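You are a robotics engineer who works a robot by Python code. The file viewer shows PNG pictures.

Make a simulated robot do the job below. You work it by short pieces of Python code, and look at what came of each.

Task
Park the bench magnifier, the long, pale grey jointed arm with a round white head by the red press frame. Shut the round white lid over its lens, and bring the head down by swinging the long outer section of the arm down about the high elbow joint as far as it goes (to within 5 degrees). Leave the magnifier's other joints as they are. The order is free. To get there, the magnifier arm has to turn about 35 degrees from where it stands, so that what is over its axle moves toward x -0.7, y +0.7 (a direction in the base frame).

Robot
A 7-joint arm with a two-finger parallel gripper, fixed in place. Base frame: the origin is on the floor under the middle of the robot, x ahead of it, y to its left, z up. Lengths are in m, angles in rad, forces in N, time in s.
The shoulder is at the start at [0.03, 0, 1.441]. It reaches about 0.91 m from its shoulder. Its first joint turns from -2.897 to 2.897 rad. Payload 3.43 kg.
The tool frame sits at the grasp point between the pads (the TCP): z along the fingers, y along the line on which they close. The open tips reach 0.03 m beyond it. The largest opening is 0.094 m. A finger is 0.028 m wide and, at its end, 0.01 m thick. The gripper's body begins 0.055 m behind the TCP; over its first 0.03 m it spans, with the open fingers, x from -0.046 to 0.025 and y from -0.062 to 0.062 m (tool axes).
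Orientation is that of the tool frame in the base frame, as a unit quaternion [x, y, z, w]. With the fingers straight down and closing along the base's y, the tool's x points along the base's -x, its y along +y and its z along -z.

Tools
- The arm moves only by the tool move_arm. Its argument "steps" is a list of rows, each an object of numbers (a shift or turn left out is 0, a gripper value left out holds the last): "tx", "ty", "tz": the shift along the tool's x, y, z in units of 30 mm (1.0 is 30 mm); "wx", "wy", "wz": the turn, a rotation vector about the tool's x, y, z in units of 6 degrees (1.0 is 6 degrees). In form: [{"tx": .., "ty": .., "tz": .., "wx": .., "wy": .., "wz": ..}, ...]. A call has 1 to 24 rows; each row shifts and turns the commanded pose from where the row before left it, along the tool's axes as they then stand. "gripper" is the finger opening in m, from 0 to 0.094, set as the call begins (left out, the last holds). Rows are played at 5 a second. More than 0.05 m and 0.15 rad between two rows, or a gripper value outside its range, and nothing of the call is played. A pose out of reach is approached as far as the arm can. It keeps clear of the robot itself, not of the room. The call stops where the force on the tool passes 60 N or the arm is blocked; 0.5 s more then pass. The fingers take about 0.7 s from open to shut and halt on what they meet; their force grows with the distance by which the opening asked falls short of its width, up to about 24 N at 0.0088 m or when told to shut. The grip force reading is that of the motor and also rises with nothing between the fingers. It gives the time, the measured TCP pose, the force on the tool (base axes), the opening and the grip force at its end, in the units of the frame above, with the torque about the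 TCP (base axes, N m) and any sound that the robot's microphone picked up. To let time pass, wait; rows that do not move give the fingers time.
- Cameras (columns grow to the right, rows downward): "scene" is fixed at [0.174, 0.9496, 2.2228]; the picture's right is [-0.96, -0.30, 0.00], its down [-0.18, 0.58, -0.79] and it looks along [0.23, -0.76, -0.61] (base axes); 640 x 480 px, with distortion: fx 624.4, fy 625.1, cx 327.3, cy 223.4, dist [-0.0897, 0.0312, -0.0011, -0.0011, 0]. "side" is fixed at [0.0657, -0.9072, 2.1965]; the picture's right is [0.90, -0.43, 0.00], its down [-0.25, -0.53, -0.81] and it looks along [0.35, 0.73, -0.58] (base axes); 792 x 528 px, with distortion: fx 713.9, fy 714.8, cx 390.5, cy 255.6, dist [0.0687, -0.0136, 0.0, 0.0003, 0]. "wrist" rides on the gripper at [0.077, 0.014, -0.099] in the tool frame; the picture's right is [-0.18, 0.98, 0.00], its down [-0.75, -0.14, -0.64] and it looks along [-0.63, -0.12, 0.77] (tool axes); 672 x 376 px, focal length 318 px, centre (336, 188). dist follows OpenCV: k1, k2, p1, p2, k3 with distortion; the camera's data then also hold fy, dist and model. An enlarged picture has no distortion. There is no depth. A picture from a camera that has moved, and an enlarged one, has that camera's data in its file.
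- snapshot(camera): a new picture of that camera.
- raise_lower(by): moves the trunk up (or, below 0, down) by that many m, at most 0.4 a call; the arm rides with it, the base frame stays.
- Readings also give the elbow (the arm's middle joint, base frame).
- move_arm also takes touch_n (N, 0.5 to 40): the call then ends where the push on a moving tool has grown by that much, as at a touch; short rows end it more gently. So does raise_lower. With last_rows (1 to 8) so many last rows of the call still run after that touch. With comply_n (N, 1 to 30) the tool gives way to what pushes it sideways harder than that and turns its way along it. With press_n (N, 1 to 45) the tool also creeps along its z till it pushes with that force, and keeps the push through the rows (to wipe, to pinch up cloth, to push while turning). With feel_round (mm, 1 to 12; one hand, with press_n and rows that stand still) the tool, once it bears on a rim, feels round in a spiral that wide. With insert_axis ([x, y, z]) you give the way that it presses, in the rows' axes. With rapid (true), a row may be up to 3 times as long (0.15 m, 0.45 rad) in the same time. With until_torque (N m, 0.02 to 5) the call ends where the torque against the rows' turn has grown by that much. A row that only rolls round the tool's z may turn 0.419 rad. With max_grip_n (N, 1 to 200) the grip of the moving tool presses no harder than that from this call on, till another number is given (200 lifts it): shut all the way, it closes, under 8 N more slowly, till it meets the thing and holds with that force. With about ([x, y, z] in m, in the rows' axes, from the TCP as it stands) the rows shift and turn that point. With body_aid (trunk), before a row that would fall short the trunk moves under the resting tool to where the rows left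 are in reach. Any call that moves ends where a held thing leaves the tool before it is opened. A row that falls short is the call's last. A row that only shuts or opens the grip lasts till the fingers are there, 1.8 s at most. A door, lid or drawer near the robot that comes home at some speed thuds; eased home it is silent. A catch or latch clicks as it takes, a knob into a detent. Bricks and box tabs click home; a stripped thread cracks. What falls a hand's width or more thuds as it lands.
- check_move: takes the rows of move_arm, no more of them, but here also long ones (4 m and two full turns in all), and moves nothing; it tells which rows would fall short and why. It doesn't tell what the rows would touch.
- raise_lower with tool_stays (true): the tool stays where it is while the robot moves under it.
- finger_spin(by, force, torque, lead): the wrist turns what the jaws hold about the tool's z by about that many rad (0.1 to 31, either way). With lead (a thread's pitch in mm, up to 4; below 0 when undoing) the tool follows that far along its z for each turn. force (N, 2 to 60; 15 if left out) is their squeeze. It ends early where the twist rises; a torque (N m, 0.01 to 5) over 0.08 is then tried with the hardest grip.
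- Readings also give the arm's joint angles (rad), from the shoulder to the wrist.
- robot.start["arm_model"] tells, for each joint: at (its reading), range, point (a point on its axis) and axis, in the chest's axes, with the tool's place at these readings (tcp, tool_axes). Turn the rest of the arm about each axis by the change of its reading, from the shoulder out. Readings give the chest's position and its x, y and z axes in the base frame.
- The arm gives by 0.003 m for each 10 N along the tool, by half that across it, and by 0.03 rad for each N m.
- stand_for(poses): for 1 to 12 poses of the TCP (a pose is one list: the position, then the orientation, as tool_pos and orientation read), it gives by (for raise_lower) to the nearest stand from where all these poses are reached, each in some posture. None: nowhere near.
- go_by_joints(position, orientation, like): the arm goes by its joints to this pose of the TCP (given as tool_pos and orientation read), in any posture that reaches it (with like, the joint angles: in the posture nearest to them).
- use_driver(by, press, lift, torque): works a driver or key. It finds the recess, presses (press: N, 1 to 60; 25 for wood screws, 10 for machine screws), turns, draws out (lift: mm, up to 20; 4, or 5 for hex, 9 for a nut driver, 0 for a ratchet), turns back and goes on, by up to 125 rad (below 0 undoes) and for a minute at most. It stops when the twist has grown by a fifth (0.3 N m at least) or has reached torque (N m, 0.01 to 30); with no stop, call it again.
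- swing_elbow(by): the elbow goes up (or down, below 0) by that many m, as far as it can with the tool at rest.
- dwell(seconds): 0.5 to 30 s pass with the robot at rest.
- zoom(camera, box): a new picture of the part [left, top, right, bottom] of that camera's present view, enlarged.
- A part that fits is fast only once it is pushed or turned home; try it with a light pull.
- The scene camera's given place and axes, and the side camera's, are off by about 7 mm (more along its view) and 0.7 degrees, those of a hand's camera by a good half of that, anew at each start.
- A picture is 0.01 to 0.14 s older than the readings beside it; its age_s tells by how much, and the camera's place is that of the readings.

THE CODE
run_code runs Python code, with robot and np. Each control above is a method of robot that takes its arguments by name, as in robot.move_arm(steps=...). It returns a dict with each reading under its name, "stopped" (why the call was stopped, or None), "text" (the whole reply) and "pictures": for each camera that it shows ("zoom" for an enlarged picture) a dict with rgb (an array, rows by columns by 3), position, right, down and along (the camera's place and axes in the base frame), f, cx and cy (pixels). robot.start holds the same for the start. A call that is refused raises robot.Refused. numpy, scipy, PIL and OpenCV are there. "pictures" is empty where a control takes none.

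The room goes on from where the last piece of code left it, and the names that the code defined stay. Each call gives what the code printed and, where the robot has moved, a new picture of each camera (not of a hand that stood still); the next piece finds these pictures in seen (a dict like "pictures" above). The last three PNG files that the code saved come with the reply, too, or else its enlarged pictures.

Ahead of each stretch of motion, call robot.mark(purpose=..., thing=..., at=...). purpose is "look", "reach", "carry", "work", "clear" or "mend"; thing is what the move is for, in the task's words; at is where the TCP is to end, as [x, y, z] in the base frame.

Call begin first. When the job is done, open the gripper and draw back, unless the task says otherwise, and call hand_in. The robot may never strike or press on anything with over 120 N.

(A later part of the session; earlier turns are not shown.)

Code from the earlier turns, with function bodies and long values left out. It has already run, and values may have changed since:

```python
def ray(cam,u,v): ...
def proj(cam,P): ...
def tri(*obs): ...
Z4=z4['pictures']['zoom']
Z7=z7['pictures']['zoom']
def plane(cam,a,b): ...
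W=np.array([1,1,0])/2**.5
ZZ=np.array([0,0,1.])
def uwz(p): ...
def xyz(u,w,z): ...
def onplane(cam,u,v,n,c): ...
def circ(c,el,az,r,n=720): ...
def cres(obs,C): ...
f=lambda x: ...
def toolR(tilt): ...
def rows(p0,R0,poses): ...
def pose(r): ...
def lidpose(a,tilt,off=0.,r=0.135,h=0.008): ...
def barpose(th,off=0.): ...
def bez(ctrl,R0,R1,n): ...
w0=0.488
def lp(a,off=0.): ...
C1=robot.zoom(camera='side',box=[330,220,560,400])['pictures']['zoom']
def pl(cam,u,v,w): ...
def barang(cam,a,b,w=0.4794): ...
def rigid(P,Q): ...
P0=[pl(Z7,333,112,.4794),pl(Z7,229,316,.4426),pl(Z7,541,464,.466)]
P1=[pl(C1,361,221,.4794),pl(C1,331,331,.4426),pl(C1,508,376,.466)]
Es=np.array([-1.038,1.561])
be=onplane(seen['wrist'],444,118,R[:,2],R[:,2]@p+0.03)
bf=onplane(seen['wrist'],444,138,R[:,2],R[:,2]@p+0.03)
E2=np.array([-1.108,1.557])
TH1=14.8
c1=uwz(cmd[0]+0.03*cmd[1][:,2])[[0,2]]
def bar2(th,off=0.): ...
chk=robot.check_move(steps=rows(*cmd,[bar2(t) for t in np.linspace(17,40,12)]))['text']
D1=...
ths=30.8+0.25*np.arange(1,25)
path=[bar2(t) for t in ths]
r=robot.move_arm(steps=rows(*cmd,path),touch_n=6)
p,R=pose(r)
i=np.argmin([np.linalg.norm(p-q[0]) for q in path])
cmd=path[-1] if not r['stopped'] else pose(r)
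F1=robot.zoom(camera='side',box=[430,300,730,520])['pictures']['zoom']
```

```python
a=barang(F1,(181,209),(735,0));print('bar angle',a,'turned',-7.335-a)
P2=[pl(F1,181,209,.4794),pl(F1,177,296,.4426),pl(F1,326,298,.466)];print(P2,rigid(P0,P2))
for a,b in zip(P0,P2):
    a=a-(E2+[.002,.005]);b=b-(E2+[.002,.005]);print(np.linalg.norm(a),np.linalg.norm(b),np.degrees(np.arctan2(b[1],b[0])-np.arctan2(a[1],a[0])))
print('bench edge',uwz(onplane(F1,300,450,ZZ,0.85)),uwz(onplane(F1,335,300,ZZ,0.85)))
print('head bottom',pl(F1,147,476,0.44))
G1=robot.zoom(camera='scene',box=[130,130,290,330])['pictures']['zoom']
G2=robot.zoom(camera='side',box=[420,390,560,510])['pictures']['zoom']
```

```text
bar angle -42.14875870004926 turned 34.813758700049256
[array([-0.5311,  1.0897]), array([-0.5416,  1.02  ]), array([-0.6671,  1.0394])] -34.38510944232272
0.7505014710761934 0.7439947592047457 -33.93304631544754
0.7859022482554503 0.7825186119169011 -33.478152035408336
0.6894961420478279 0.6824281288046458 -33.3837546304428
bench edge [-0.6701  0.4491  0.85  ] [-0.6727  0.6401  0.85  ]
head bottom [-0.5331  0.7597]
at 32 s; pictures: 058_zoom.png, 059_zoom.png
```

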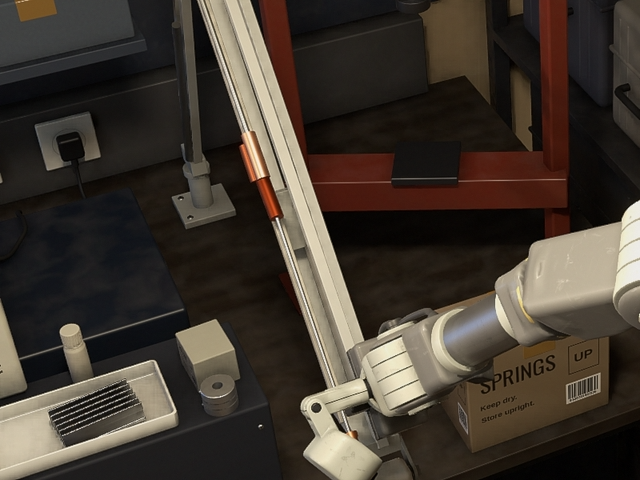

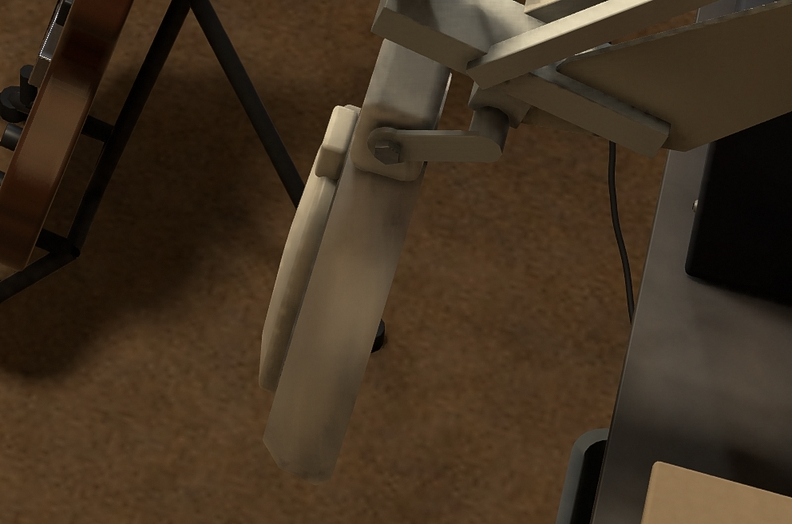

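```python
p0,R0=cmd
p1=p0-0.13*R0[:,2]+np.array([-0.01,-0.02,0.05]);c=p0-0.08*R0[:,2]
ss=np.cumsum([0.07,0.12,0.15,0.16,0.16,0.14,0.11,0.06,0.03])
path=[((1-s)**2*p0+2*s*(1-s)*c+s*s*p1,R0) for s in ss]
robot.mark(purpose='clear',thing='long outer section of the magnifier arm',at=p1.tolist())
r=robot.move_arm(steps=rows(p0,R0,path),gripper=0.094);print(r['text'])
cmd=path[-1]
K1=robot.zoom(camera='side',box=[430,300,730,520])['pictures']['zoom']
K2=robot.zoom(camera='scene',box=[185,305,305,420])['pictures']['zoom']
K3=robot.zoom(camera='side',box=[420,390,560,510])['pictures']['zoom']
```

```text
time_s: 34.4
tool_pos: [0.6597, -0.0001, 1.2855]
orientation: [-0.358, 0.861, -0.333, 0.141]
wrist_force: [-0.3, 0.4, -0.1]
moment: [0.0, 0.04, 0.0]
finger_gap: 0.094
gripper_force: 0.0
joint angles: [-0.515, 0.878, -0.494, 1.606, -0.693, 0.396, 0.077]
elbow: [0.3003, 0.131, 1.646]
joints allow a turn about the tool's z of: [4.363, -3.316]
trunk travel left (down, up): [-0.45, 0.14]
chest position: [0.0002, -0.0009, 1.4404]
chest axes: [[1.0, 0.0, -0.0002], [0.0, 1.0, 0.0], [0.0002, 0.0, 1.0]]
at 34 s; pictures: scene, wrist, side, 061_zoom.png, 062_zoom.png, 063_zoom.png
```

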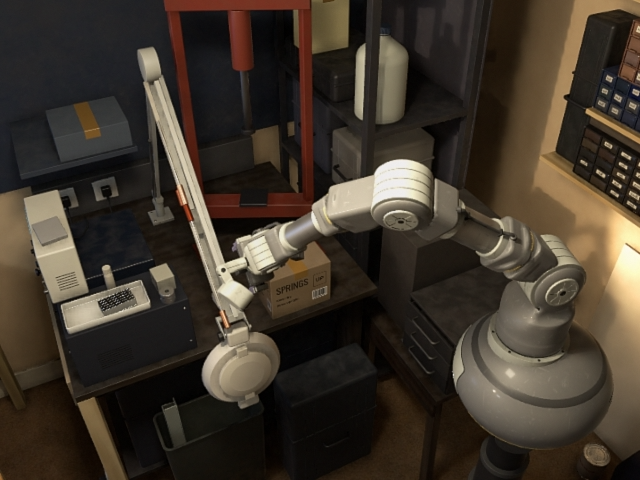

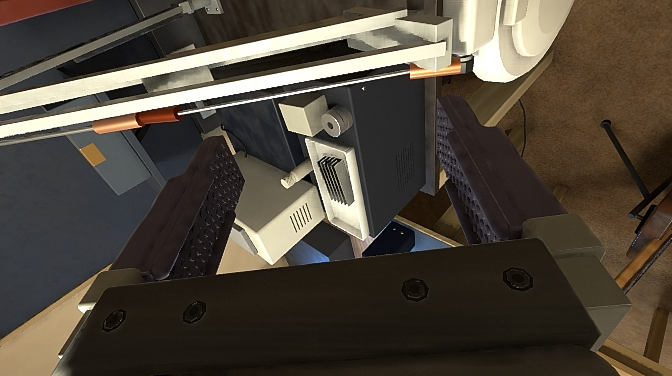

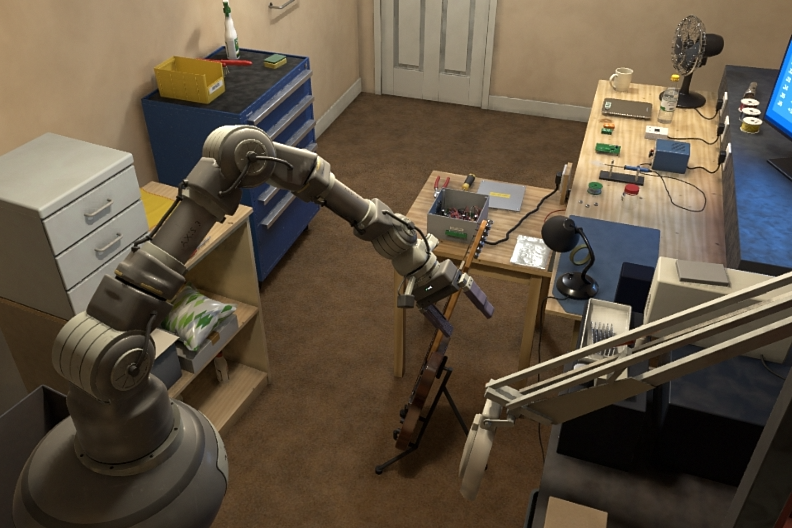

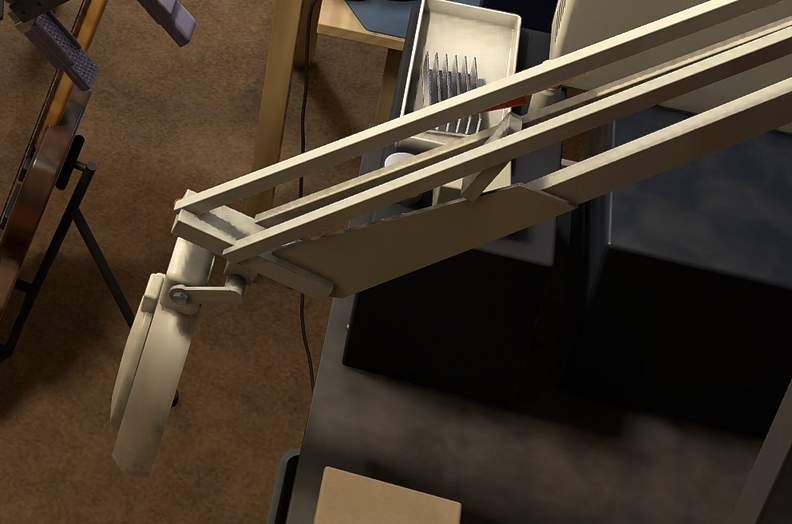

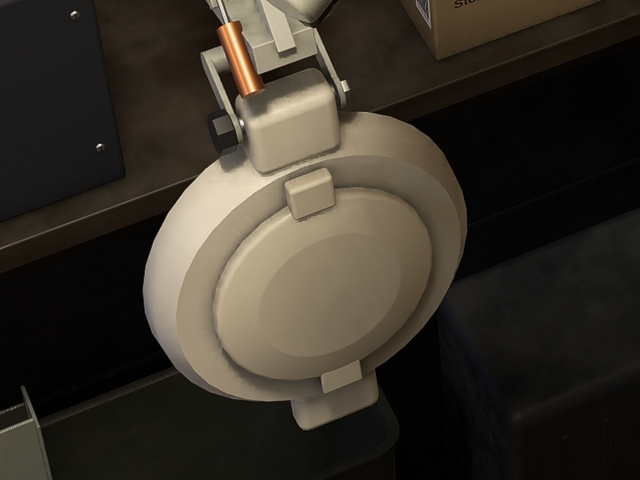

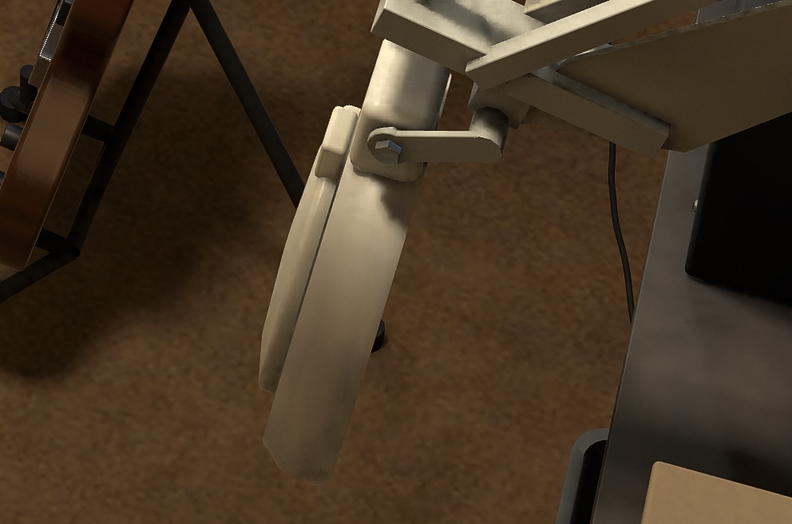

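Request:
hand_in()

```text
Handed in.
```

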